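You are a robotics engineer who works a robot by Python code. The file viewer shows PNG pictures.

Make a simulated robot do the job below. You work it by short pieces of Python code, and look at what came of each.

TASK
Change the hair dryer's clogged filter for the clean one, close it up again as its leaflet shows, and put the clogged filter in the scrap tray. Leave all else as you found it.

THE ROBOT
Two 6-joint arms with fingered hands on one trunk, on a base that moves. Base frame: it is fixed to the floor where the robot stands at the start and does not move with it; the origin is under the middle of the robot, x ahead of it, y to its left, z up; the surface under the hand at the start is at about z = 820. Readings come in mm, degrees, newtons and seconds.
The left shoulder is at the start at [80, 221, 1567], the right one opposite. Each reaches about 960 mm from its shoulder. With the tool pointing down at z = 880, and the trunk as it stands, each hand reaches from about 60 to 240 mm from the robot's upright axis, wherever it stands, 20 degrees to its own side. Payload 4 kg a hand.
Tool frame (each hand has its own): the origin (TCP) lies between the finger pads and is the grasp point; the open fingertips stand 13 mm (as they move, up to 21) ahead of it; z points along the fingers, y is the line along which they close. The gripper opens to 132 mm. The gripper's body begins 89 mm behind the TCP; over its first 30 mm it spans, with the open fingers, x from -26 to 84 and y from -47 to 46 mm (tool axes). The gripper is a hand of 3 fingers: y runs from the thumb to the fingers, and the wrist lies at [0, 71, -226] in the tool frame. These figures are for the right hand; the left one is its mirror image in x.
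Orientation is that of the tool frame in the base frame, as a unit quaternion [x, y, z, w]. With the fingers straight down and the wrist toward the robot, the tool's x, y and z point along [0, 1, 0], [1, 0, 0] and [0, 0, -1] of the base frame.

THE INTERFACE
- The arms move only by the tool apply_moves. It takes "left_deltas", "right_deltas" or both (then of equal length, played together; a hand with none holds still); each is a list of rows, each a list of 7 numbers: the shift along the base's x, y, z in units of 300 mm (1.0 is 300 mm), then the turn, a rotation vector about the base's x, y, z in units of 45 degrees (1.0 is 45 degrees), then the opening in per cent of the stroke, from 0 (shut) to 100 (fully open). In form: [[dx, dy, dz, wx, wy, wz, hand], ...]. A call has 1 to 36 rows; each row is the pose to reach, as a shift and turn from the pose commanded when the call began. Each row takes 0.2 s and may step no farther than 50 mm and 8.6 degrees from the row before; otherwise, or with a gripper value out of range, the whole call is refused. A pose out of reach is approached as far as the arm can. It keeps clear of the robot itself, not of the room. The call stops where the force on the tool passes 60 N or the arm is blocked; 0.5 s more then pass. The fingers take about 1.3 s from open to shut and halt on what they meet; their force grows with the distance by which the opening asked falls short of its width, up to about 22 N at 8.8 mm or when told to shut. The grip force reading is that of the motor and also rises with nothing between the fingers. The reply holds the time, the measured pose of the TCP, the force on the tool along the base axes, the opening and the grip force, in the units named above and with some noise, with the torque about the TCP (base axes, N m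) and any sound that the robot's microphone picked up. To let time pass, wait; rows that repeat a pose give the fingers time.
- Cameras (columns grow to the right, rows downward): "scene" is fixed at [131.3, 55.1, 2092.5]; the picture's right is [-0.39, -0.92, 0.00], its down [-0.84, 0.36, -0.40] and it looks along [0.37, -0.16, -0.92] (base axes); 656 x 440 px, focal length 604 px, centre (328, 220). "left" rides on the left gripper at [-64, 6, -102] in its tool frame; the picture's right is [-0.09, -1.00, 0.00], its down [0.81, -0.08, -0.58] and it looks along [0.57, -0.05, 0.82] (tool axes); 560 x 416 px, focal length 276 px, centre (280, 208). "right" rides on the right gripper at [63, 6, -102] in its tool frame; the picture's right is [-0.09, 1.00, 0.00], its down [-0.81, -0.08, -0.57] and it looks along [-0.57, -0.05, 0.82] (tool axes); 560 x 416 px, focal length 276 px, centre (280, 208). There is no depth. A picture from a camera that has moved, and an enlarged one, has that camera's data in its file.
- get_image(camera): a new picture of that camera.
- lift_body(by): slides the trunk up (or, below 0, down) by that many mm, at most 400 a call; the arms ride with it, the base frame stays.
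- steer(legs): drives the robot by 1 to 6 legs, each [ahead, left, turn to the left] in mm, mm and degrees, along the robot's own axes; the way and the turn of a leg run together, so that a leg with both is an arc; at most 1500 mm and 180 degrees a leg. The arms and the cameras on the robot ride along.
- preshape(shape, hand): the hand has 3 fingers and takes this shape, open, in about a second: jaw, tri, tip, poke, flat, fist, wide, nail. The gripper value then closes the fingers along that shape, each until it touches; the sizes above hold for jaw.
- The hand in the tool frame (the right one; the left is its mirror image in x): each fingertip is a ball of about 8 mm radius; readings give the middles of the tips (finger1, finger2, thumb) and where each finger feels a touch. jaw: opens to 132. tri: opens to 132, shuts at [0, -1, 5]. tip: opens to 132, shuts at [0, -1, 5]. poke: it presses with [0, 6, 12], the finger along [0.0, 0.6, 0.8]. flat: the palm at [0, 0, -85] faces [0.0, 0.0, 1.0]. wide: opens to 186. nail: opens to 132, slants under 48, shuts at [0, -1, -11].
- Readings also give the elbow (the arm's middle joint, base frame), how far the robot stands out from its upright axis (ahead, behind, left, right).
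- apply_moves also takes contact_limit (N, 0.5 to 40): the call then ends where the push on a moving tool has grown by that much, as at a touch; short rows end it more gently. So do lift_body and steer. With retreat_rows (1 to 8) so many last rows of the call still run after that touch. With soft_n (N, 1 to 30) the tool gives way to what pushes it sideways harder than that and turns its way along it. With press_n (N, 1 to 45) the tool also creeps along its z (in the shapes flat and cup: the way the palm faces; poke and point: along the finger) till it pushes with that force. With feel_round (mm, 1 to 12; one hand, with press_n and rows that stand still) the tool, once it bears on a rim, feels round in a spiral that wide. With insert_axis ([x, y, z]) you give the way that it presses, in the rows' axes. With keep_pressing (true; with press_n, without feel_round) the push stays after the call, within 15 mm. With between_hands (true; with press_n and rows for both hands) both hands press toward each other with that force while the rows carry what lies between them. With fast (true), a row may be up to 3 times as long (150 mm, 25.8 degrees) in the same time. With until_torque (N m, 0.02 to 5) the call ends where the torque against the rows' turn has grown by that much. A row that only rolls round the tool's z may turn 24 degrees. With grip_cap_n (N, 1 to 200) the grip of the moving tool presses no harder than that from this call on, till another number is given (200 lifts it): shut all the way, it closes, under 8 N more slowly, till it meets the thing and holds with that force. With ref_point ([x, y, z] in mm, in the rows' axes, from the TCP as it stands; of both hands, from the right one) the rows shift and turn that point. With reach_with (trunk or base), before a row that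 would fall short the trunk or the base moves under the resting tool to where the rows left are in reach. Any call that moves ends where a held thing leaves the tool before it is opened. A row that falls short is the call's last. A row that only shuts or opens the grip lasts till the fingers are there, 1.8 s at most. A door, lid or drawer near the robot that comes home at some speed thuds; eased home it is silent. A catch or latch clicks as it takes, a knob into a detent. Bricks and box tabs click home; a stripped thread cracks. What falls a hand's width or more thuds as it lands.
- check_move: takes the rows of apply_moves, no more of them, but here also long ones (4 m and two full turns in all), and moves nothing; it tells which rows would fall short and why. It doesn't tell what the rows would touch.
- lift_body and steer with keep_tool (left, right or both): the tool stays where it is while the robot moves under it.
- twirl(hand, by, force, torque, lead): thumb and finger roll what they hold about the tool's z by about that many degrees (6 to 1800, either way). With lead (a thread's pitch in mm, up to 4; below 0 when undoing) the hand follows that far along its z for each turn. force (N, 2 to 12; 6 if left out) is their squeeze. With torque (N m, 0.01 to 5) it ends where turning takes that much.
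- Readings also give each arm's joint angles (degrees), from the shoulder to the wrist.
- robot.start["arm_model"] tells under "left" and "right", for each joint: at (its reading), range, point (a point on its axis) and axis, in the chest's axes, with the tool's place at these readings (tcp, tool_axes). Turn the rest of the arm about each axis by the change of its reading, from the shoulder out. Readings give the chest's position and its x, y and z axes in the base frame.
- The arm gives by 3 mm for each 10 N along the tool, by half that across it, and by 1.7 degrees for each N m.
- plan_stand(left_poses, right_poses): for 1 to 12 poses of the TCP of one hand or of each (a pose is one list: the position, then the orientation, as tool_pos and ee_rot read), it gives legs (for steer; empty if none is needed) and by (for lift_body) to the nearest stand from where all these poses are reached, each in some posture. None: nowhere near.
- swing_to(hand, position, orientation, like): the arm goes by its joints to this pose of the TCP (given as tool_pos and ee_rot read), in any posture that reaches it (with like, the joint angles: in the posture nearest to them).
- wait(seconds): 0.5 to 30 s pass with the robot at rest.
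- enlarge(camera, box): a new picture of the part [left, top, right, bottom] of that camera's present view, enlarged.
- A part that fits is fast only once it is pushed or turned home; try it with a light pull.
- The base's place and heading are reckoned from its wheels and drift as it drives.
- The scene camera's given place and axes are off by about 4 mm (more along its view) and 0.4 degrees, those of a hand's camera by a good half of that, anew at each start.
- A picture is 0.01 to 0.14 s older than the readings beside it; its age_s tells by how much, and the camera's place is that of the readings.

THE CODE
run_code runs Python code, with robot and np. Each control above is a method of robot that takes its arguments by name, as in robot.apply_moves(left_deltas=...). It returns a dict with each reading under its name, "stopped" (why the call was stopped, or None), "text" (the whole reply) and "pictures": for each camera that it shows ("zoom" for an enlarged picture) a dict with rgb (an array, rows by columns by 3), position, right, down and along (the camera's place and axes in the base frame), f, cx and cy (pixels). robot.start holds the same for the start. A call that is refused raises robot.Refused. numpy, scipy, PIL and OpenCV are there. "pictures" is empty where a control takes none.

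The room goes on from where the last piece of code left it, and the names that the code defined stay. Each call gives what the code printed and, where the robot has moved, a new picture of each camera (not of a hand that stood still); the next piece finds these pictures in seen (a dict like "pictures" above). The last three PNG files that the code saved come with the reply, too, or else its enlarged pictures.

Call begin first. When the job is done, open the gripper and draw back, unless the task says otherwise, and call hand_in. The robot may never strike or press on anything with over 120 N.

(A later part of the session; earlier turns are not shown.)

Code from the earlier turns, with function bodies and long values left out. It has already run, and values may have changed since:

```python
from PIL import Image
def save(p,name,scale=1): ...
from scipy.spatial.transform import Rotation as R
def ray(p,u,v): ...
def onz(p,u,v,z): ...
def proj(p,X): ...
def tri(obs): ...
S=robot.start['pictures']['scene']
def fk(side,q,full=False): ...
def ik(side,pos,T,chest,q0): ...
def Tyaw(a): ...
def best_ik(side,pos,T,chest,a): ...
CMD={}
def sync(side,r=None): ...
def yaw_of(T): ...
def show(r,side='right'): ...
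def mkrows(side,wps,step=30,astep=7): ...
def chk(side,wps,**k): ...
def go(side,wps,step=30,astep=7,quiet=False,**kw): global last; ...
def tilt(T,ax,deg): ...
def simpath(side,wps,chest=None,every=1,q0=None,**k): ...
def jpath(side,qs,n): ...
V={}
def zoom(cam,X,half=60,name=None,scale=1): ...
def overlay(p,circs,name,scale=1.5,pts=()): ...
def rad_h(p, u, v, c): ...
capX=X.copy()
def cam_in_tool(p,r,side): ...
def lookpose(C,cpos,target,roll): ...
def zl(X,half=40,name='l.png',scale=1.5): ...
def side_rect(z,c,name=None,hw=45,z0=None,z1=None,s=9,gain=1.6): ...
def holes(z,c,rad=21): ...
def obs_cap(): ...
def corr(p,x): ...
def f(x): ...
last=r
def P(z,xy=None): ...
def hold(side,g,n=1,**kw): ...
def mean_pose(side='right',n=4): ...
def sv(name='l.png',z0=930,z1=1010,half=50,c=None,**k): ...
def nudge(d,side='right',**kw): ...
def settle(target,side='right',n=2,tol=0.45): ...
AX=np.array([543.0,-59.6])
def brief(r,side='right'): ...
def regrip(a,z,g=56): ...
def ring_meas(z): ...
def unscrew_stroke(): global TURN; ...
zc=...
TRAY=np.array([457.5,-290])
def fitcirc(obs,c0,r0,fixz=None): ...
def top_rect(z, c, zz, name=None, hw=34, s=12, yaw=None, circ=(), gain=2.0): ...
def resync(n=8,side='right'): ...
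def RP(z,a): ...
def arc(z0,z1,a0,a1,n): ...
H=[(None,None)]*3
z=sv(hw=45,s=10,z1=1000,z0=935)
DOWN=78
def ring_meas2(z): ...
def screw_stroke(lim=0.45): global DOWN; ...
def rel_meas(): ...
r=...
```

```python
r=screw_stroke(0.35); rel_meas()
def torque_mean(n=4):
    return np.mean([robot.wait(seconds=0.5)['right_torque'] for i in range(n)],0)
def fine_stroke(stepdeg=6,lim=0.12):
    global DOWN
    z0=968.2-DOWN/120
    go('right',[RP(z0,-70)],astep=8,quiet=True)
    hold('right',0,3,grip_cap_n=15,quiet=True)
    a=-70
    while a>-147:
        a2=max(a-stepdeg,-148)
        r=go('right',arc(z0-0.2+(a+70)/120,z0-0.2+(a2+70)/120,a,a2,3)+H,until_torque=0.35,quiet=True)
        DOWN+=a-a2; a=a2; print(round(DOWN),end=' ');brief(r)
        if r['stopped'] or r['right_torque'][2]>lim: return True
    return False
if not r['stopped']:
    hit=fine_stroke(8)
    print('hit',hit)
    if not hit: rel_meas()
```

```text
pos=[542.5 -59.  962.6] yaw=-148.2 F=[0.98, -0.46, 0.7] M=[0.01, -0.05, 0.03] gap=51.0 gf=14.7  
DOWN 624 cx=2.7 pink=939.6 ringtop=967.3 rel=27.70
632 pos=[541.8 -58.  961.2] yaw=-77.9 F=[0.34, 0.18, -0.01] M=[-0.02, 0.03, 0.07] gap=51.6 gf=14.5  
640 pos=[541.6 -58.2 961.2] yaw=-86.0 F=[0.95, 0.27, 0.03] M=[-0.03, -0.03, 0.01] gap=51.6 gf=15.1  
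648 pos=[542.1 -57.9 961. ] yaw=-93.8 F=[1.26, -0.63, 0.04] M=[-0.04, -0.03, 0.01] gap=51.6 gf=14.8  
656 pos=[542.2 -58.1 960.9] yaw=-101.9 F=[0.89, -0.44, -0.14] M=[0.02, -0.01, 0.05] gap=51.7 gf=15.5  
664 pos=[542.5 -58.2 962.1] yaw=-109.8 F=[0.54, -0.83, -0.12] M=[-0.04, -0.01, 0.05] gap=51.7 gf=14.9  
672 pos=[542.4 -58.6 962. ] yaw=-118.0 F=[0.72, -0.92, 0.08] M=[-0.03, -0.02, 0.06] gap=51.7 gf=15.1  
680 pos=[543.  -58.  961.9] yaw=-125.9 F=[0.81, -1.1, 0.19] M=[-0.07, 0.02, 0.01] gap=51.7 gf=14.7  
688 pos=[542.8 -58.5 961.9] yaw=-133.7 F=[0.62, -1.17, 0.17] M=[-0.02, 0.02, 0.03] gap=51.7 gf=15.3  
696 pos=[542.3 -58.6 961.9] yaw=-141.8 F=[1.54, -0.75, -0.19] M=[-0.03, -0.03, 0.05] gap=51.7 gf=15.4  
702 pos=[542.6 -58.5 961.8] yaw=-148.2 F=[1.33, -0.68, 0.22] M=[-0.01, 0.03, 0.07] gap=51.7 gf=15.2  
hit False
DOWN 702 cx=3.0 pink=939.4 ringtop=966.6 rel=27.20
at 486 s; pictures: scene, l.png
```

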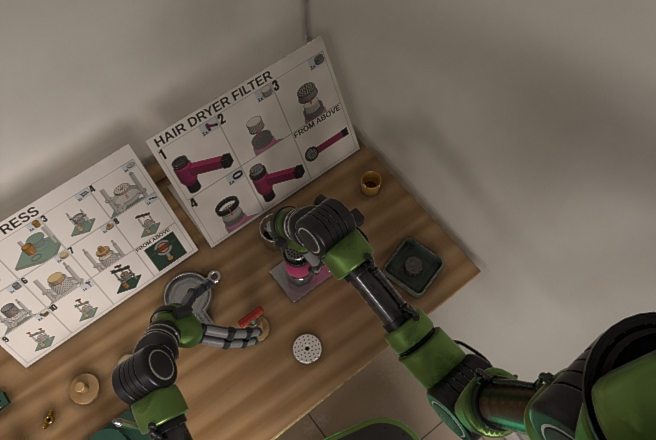

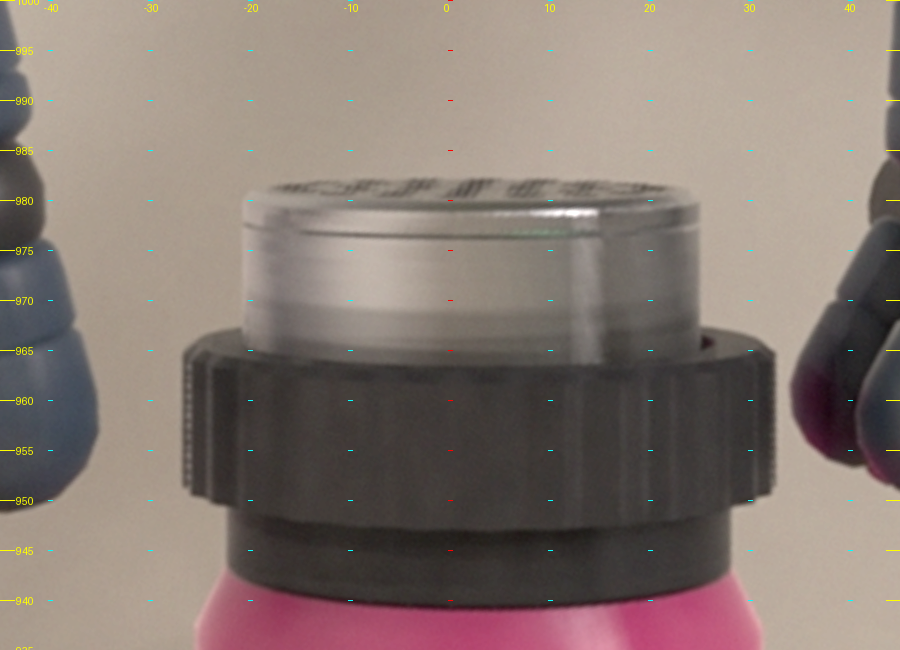

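```python
hit=fine_stroke(4,0.13); print('hit',hit); print(last['text'][-300:])
print(np.round(torque_mean(),3).tolist())
z=sv(hw=45,s=10,z1=1000,z0=935)
```

```text
706 pos=[542.9 -57.2 961.9] yaw=-74.0 F=[0.42, 0.75, 0.12] M=[-0.06, -0.02, 0.06] gap=51.2 gf=14.7  
710 pos=[541.2 -57.1 960.6] yaw=-77.8 F=[0.4, 0.56, -0.22] M=[-0.03, 0.01, 0.02] gap=51.2 gf=14.6  
714 pos=[541.5 -57.1 960.6] yaw=-81.9 F=[-0.1, 0.61, 0.03] M=[-0.07, -0.02, 0.03] gap=51.2 gf=15.1  
718 pos=[541.3 -57.1 960.5] yaw=-85.8 F=[0.11, 0.6, -0.04] M=[-0.04, -0.03, 0.07] gap=51.2 gf=14.7  
722 pos=[541.7 -56.8 960.5] yaw=-90.1 F=[0.7, 0.05, 0.05] M=[-0.07, 0.0, 0.07] gap=51.2 gf=15.7  
726 pos=[541.4 -56.9 960.5] yaw=-93.7 F=[1.5, -0.01, 0.37] M=[-0.01, -0.02, 0.13] gap=51.2 gf=14.7  
730 pos=[541.7 -57.  960.5] yaw=-97.8 F=[1.16, 0.8, -0.06] M=[0.02, 0.01, 0.2] gap=51.2 gf=14.7  
hit True

right joints allow a turn about the tool's z of: [50.0, -40.0]
trunk travel left (down, up): [-752.0, 88.0]
robot x, y, heading: [-0.3, 2.0, 0.0]
stands out: [631.0, 290.0, 311.0, 305.0]
chest position: [2.3, 0.1, 1499.8]
chest axes: [[1.0, 0.0, -0.0021], [0.0, 1.0, -0.0004], [0.0021, 0.0004, 1.0]]
[0.015, 0.0, 0.167]
at 502 s; pictures: scene, right, l.png
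```

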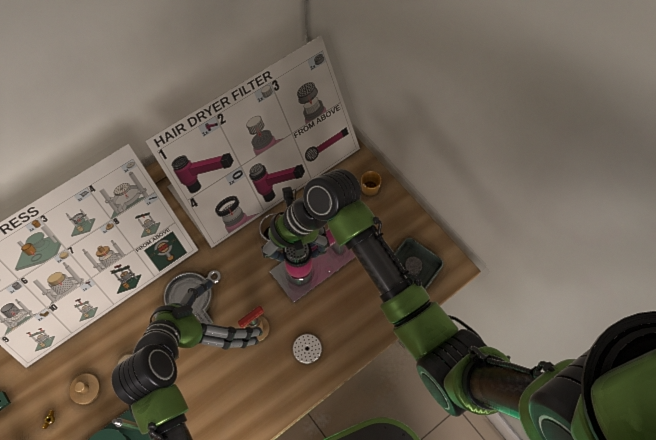

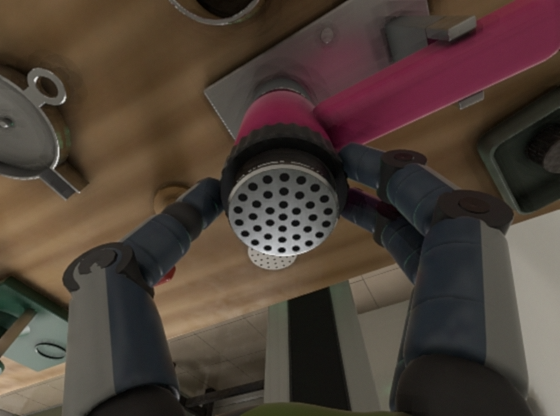

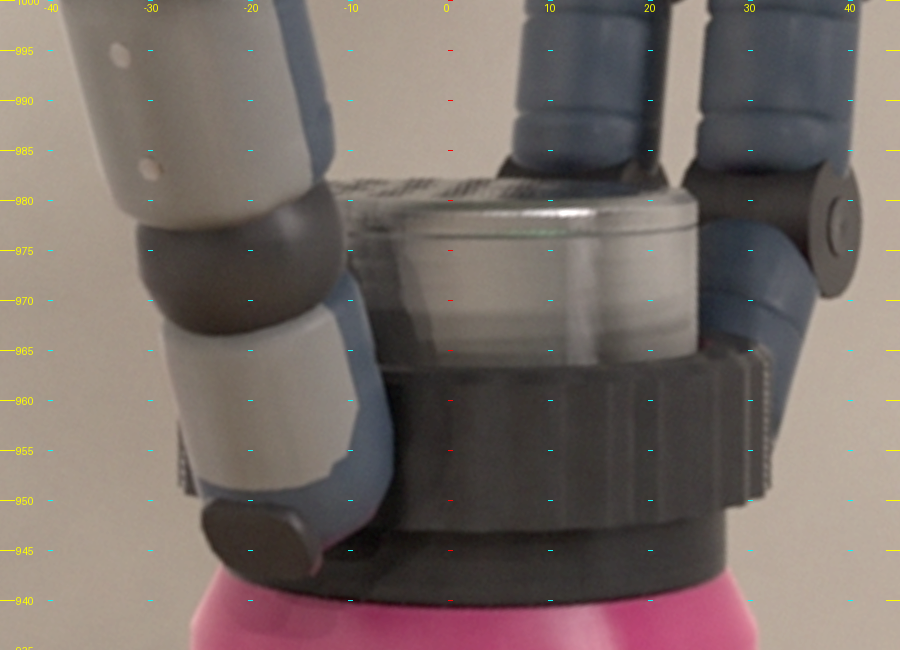

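```python
a=-98; zz=CMD['right'][0][2]
for i in range(3):
    r=go('right',arc(zz,zz,a,a-3,3)+H,until_torque=0.3,quiet=True); a-=3; DOWN+=3; brief(r); t=torque_mean(3); print(np.round(t,3).tolist(),r['right_fingertips'],r['right_touch'])
    if 'crack' in r['text'] or 'sound' in r['text']: print(r['text'])
    if r['stopped'] or t[2]>0.28: break
```

```text
pos=[541.1 -57.7 960.7] yaw=-100.7 F=[1.46, 1.06, 0.28] M=[-0.01, 0.05, 0.2] gap=51.2 gf=15.0  
[-0.007, -0.003, 0.18] [[11.4, 32.9, 4.7], [-12.3, 33.5, 4.7], [0.8, -33.3, 3.9]] [[8.9, 27.5, 5.8], [-9.0, 28.1, 5.4], [0.2, -26.5, 4.0]]
pos=[541.3 -57.7 960.7] yaw=-103.6 F=[1.24, 0.94, 0.19] M=[-0.05, 0.0, 0.23] gap=51.2 gf=15.0  
[-0.03, 0.0, 0.233] [[11.4, 32.9, 4.7], [-12.3, 33.5, 4.7], [0.8, -33.3, 3.9]] [[8.8, 27.7, 5.4], [-9.2, 29.0, 5.5], [-0.5, -27.8, 3.9]]
pos=[541.6 -57.7 960.7] yaw=-106.4 F=[2.22, 0.67, 0.06] M=[-0.02, -0.01, 0.29] gap=51.2 gf=15.1  
[-0.03, -0.02, 0.3] [[11.4, 32.9, 4.7], [-12.3, 33.5, 4.7], [0.8, -33.3, 3.9]] [[9.2, 27.9, 5.2], [-8.6, 29.1, 5.0], [-0.3, -26.8, 3.6]]
at 510 s; pictures: scene, right
```

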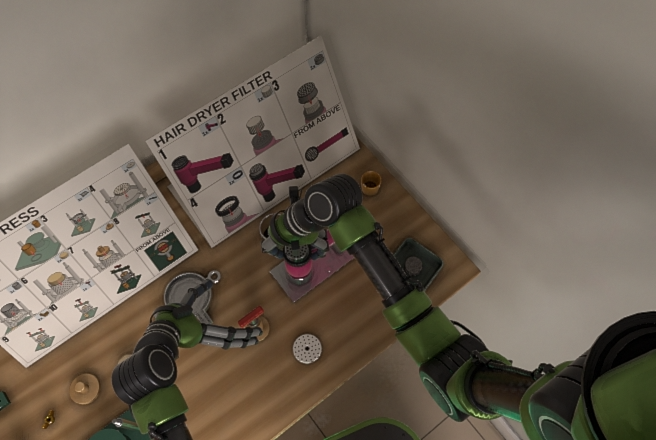

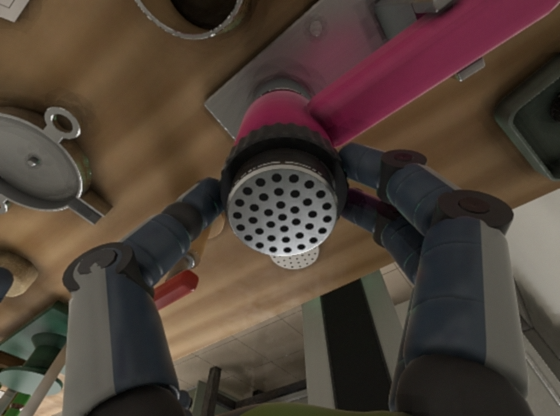

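```python
r=go('right',[(None,None,40),(None,None,43),(None,None,48),(None,None,60)],quiet=True);brief(r)
r=go('right',[(P(1030),Tyaw(-125))],step=8,quiet=True);brief(r); robot.wait(seconds=1)
z=zl(capX-[0,0,15],40,None); ring_meas2(z); ring_meas2(V['L0'])
i1=side_rect(V['L0'],P(965),None,hw=38,z0=930,z1=990,s=9); i2=side_rect(z,P(965),None,hw=38,z0=930,z1=990,s=9)
im=Image.new('RGB',(i1.width*2,i1.height)); im.paste(i1,(0,0)); im.paste(i2,(i1.width,0)); im.save('l.png')
zc(P(970),60,'a.png');
```

```text
pos=[541.1 -58.  961. ] yaw=-107.0 F=[0.39, 0.21, -0.1] M=[0.04, 0.02, -0.01] gap=77.2 gf=0.1  
pos=[ 542.4  -59.8 1028.5] yaw=-124.9 F=[-0.1, -0.7, 0.0] M=[0.01, 0.0, -0.01] gap=77.8 gf=0.1  
cx=2.0 pink=940.0 ringtop=966.6 rel=26.60
cx=2.5 pink=938.9 ringtop=966.2 rel=27.30
at 515 s; pictures: scene, right, l.png, a.png
```

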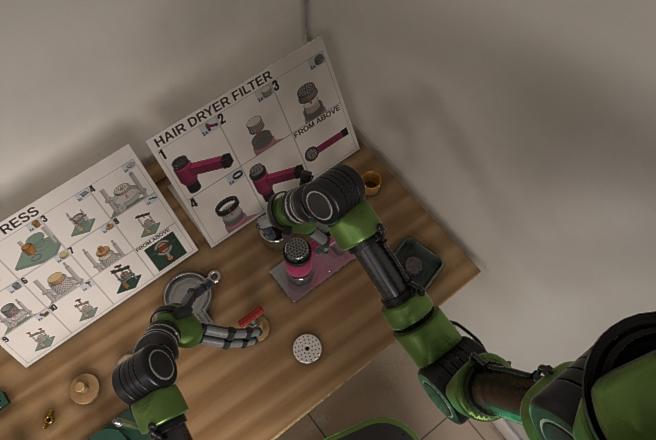

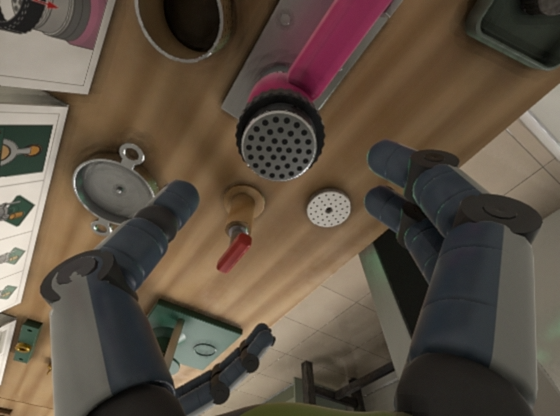

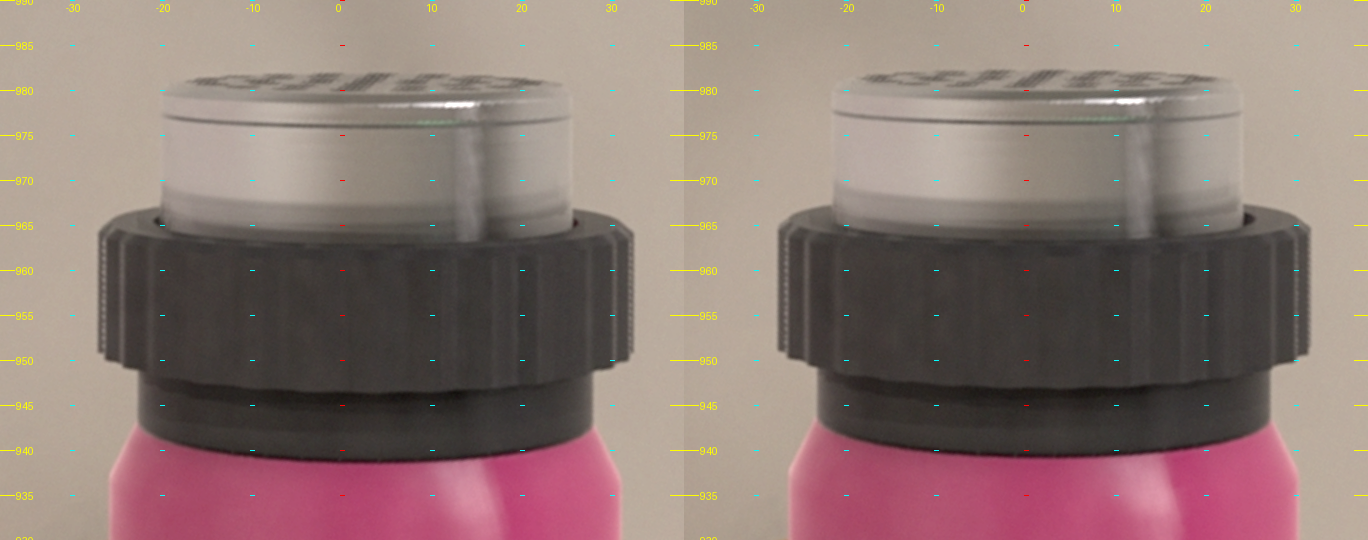

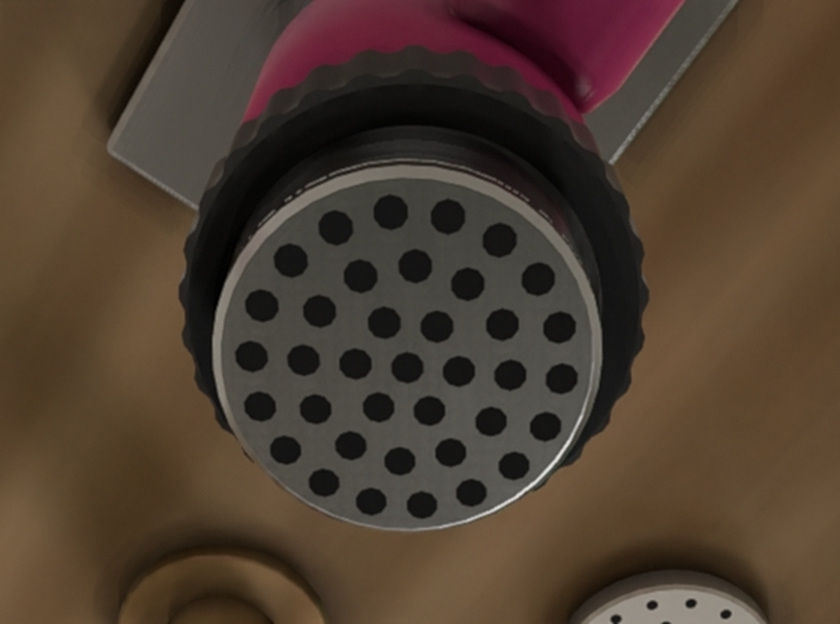

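```python
W=[(P(1060),None),(P(1060,(400,-170)),Tyaw(-135),100),(P(1060,(330,-200)),None)]
chk('right',W)
WL2=[(CMD['left'][0]+[0,20,70],None),(CMD['left'][0]+[-30,90,110],None)]
chk('left',WL2)
```

```text
11 every row is in reach
right fingertips at the last pose, as now bent (base frame): [[305.0, -241.0, 1054.0], [288.0, -224.0, 1054.0], [363.0, -165.0, 1056.0]]
6 every row is in reach
left fingertips at the last pose, as now bent (base frame): [[377.0, 171.0, 1089.0], [386.0, 158.0, 1107.0], [519.0, 214.0, 1069.0]]
at 515 s; pictures: scene
```

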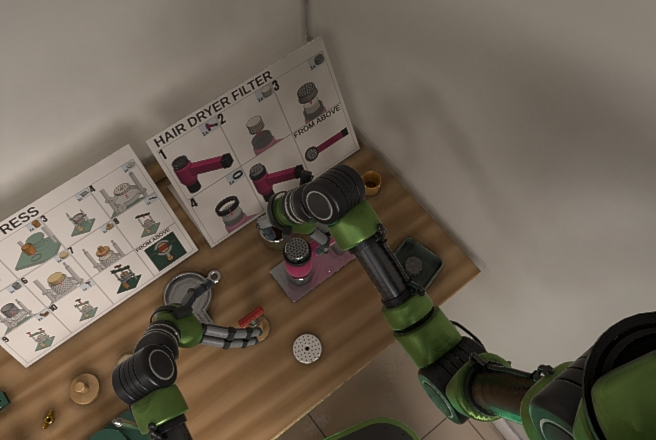

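```python
r=go('right',W[:2]+[(P(1060,(350,-150)),None)],step=20)
r=go('left',WL2,step=20)
robot.wait(seconds=2)
E=robot.get_image(camera='scene')['pictures']['scene']
box=(150,130,490,390)
a=Image.fromarray(S['rgb'].astype(np.uint8)).crop(box).resize((680,520),Image.LANCZOS); b=Image.fromarray(E['rgb'].astype(np.uint8)).crop(box).resize((680,520),Image.LANCZOS)
im=Image.new('RGB',(1360,520)); im.paste(a,(0,0)); im.paste(b,(680,0)); im.save('a.png')
save(robot.enlarge(camera='scene',box=[250,165,450,305])['pictures']['zoom'],'b.png',1.4)
```

```text
t=519.0 stop=None pos=[ 349.9 -148.9 1058.4] yaw=-135.0 z_ax=[0.007, -0.005, -1.0] F=[0.2, 0.2, -1.0] M=[0.02, 0.01, -0.02] gap=131.4 gf=0.1 q=[-6.0, -20.0, 0.0, 142.0, 24.0, -89.0, 148.0]
    right joints allow a turn about the tool's z of [20.0, -40.0]
t=521.3 stop=None pos=[ 447.9  192.7 1087.5] yaw=-160.6 z_ax=[0.129, -0.753, -0.645] F=[-0.1, 0.6, 0.2] M=[0.02, -0.04, -0.01] gap=131.9 gf=0.0 q=[23.0, -10.0, 0.0, 127.0, 38.0, -81.0, -154.0]
    left joints allow a turn about the tool's z of [10.0, -60.0]
at 523 s; pictures: scene, right, left, a.png, b.png
```

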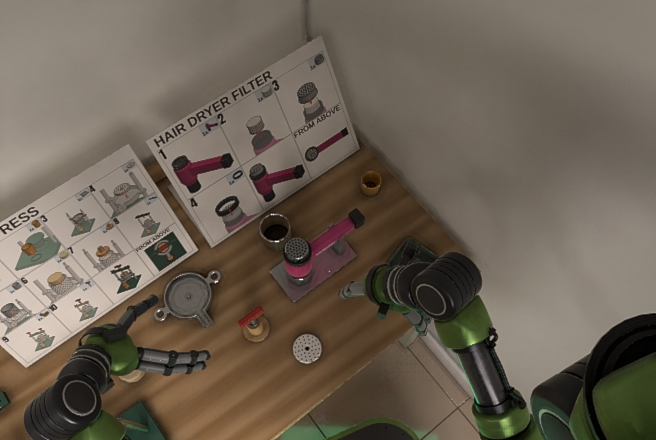

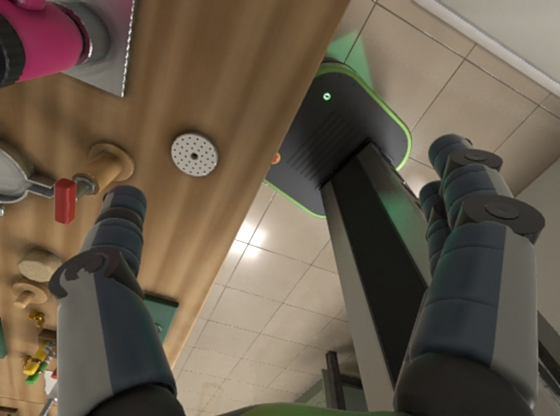

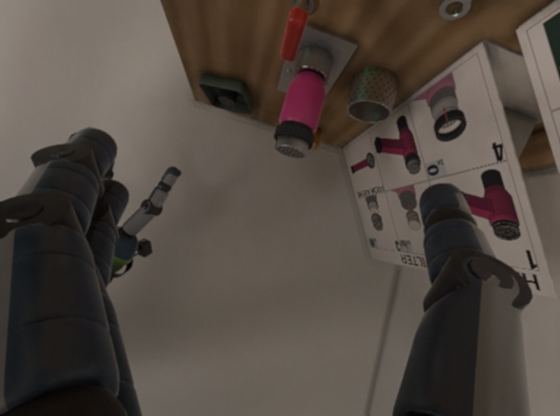

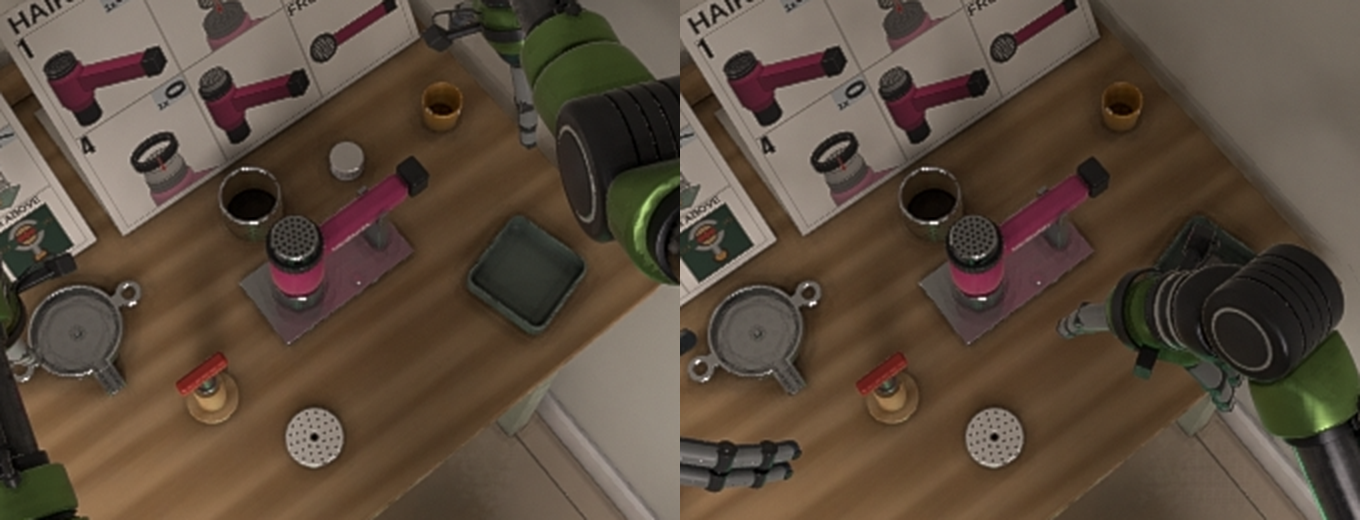

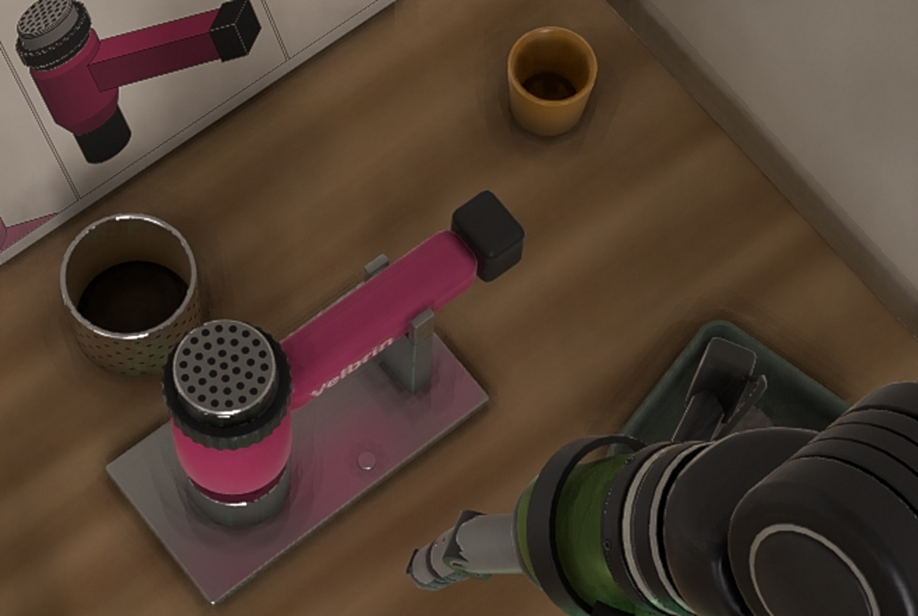

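```python
zl(P(835,TRAY),35,'l.png');
```

```text
at 523 s; pictures: l.png
```

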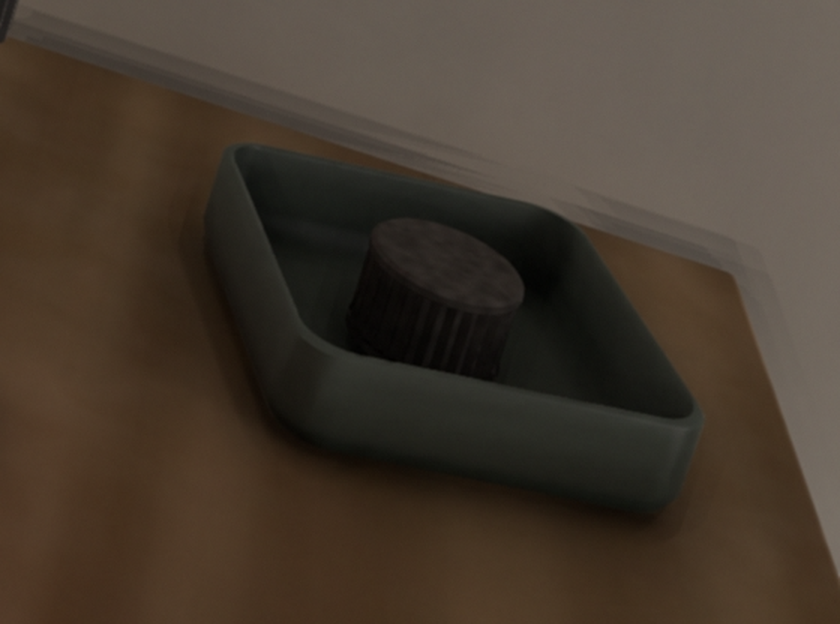

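Request:
hand_in()

```text
Handed in.
```

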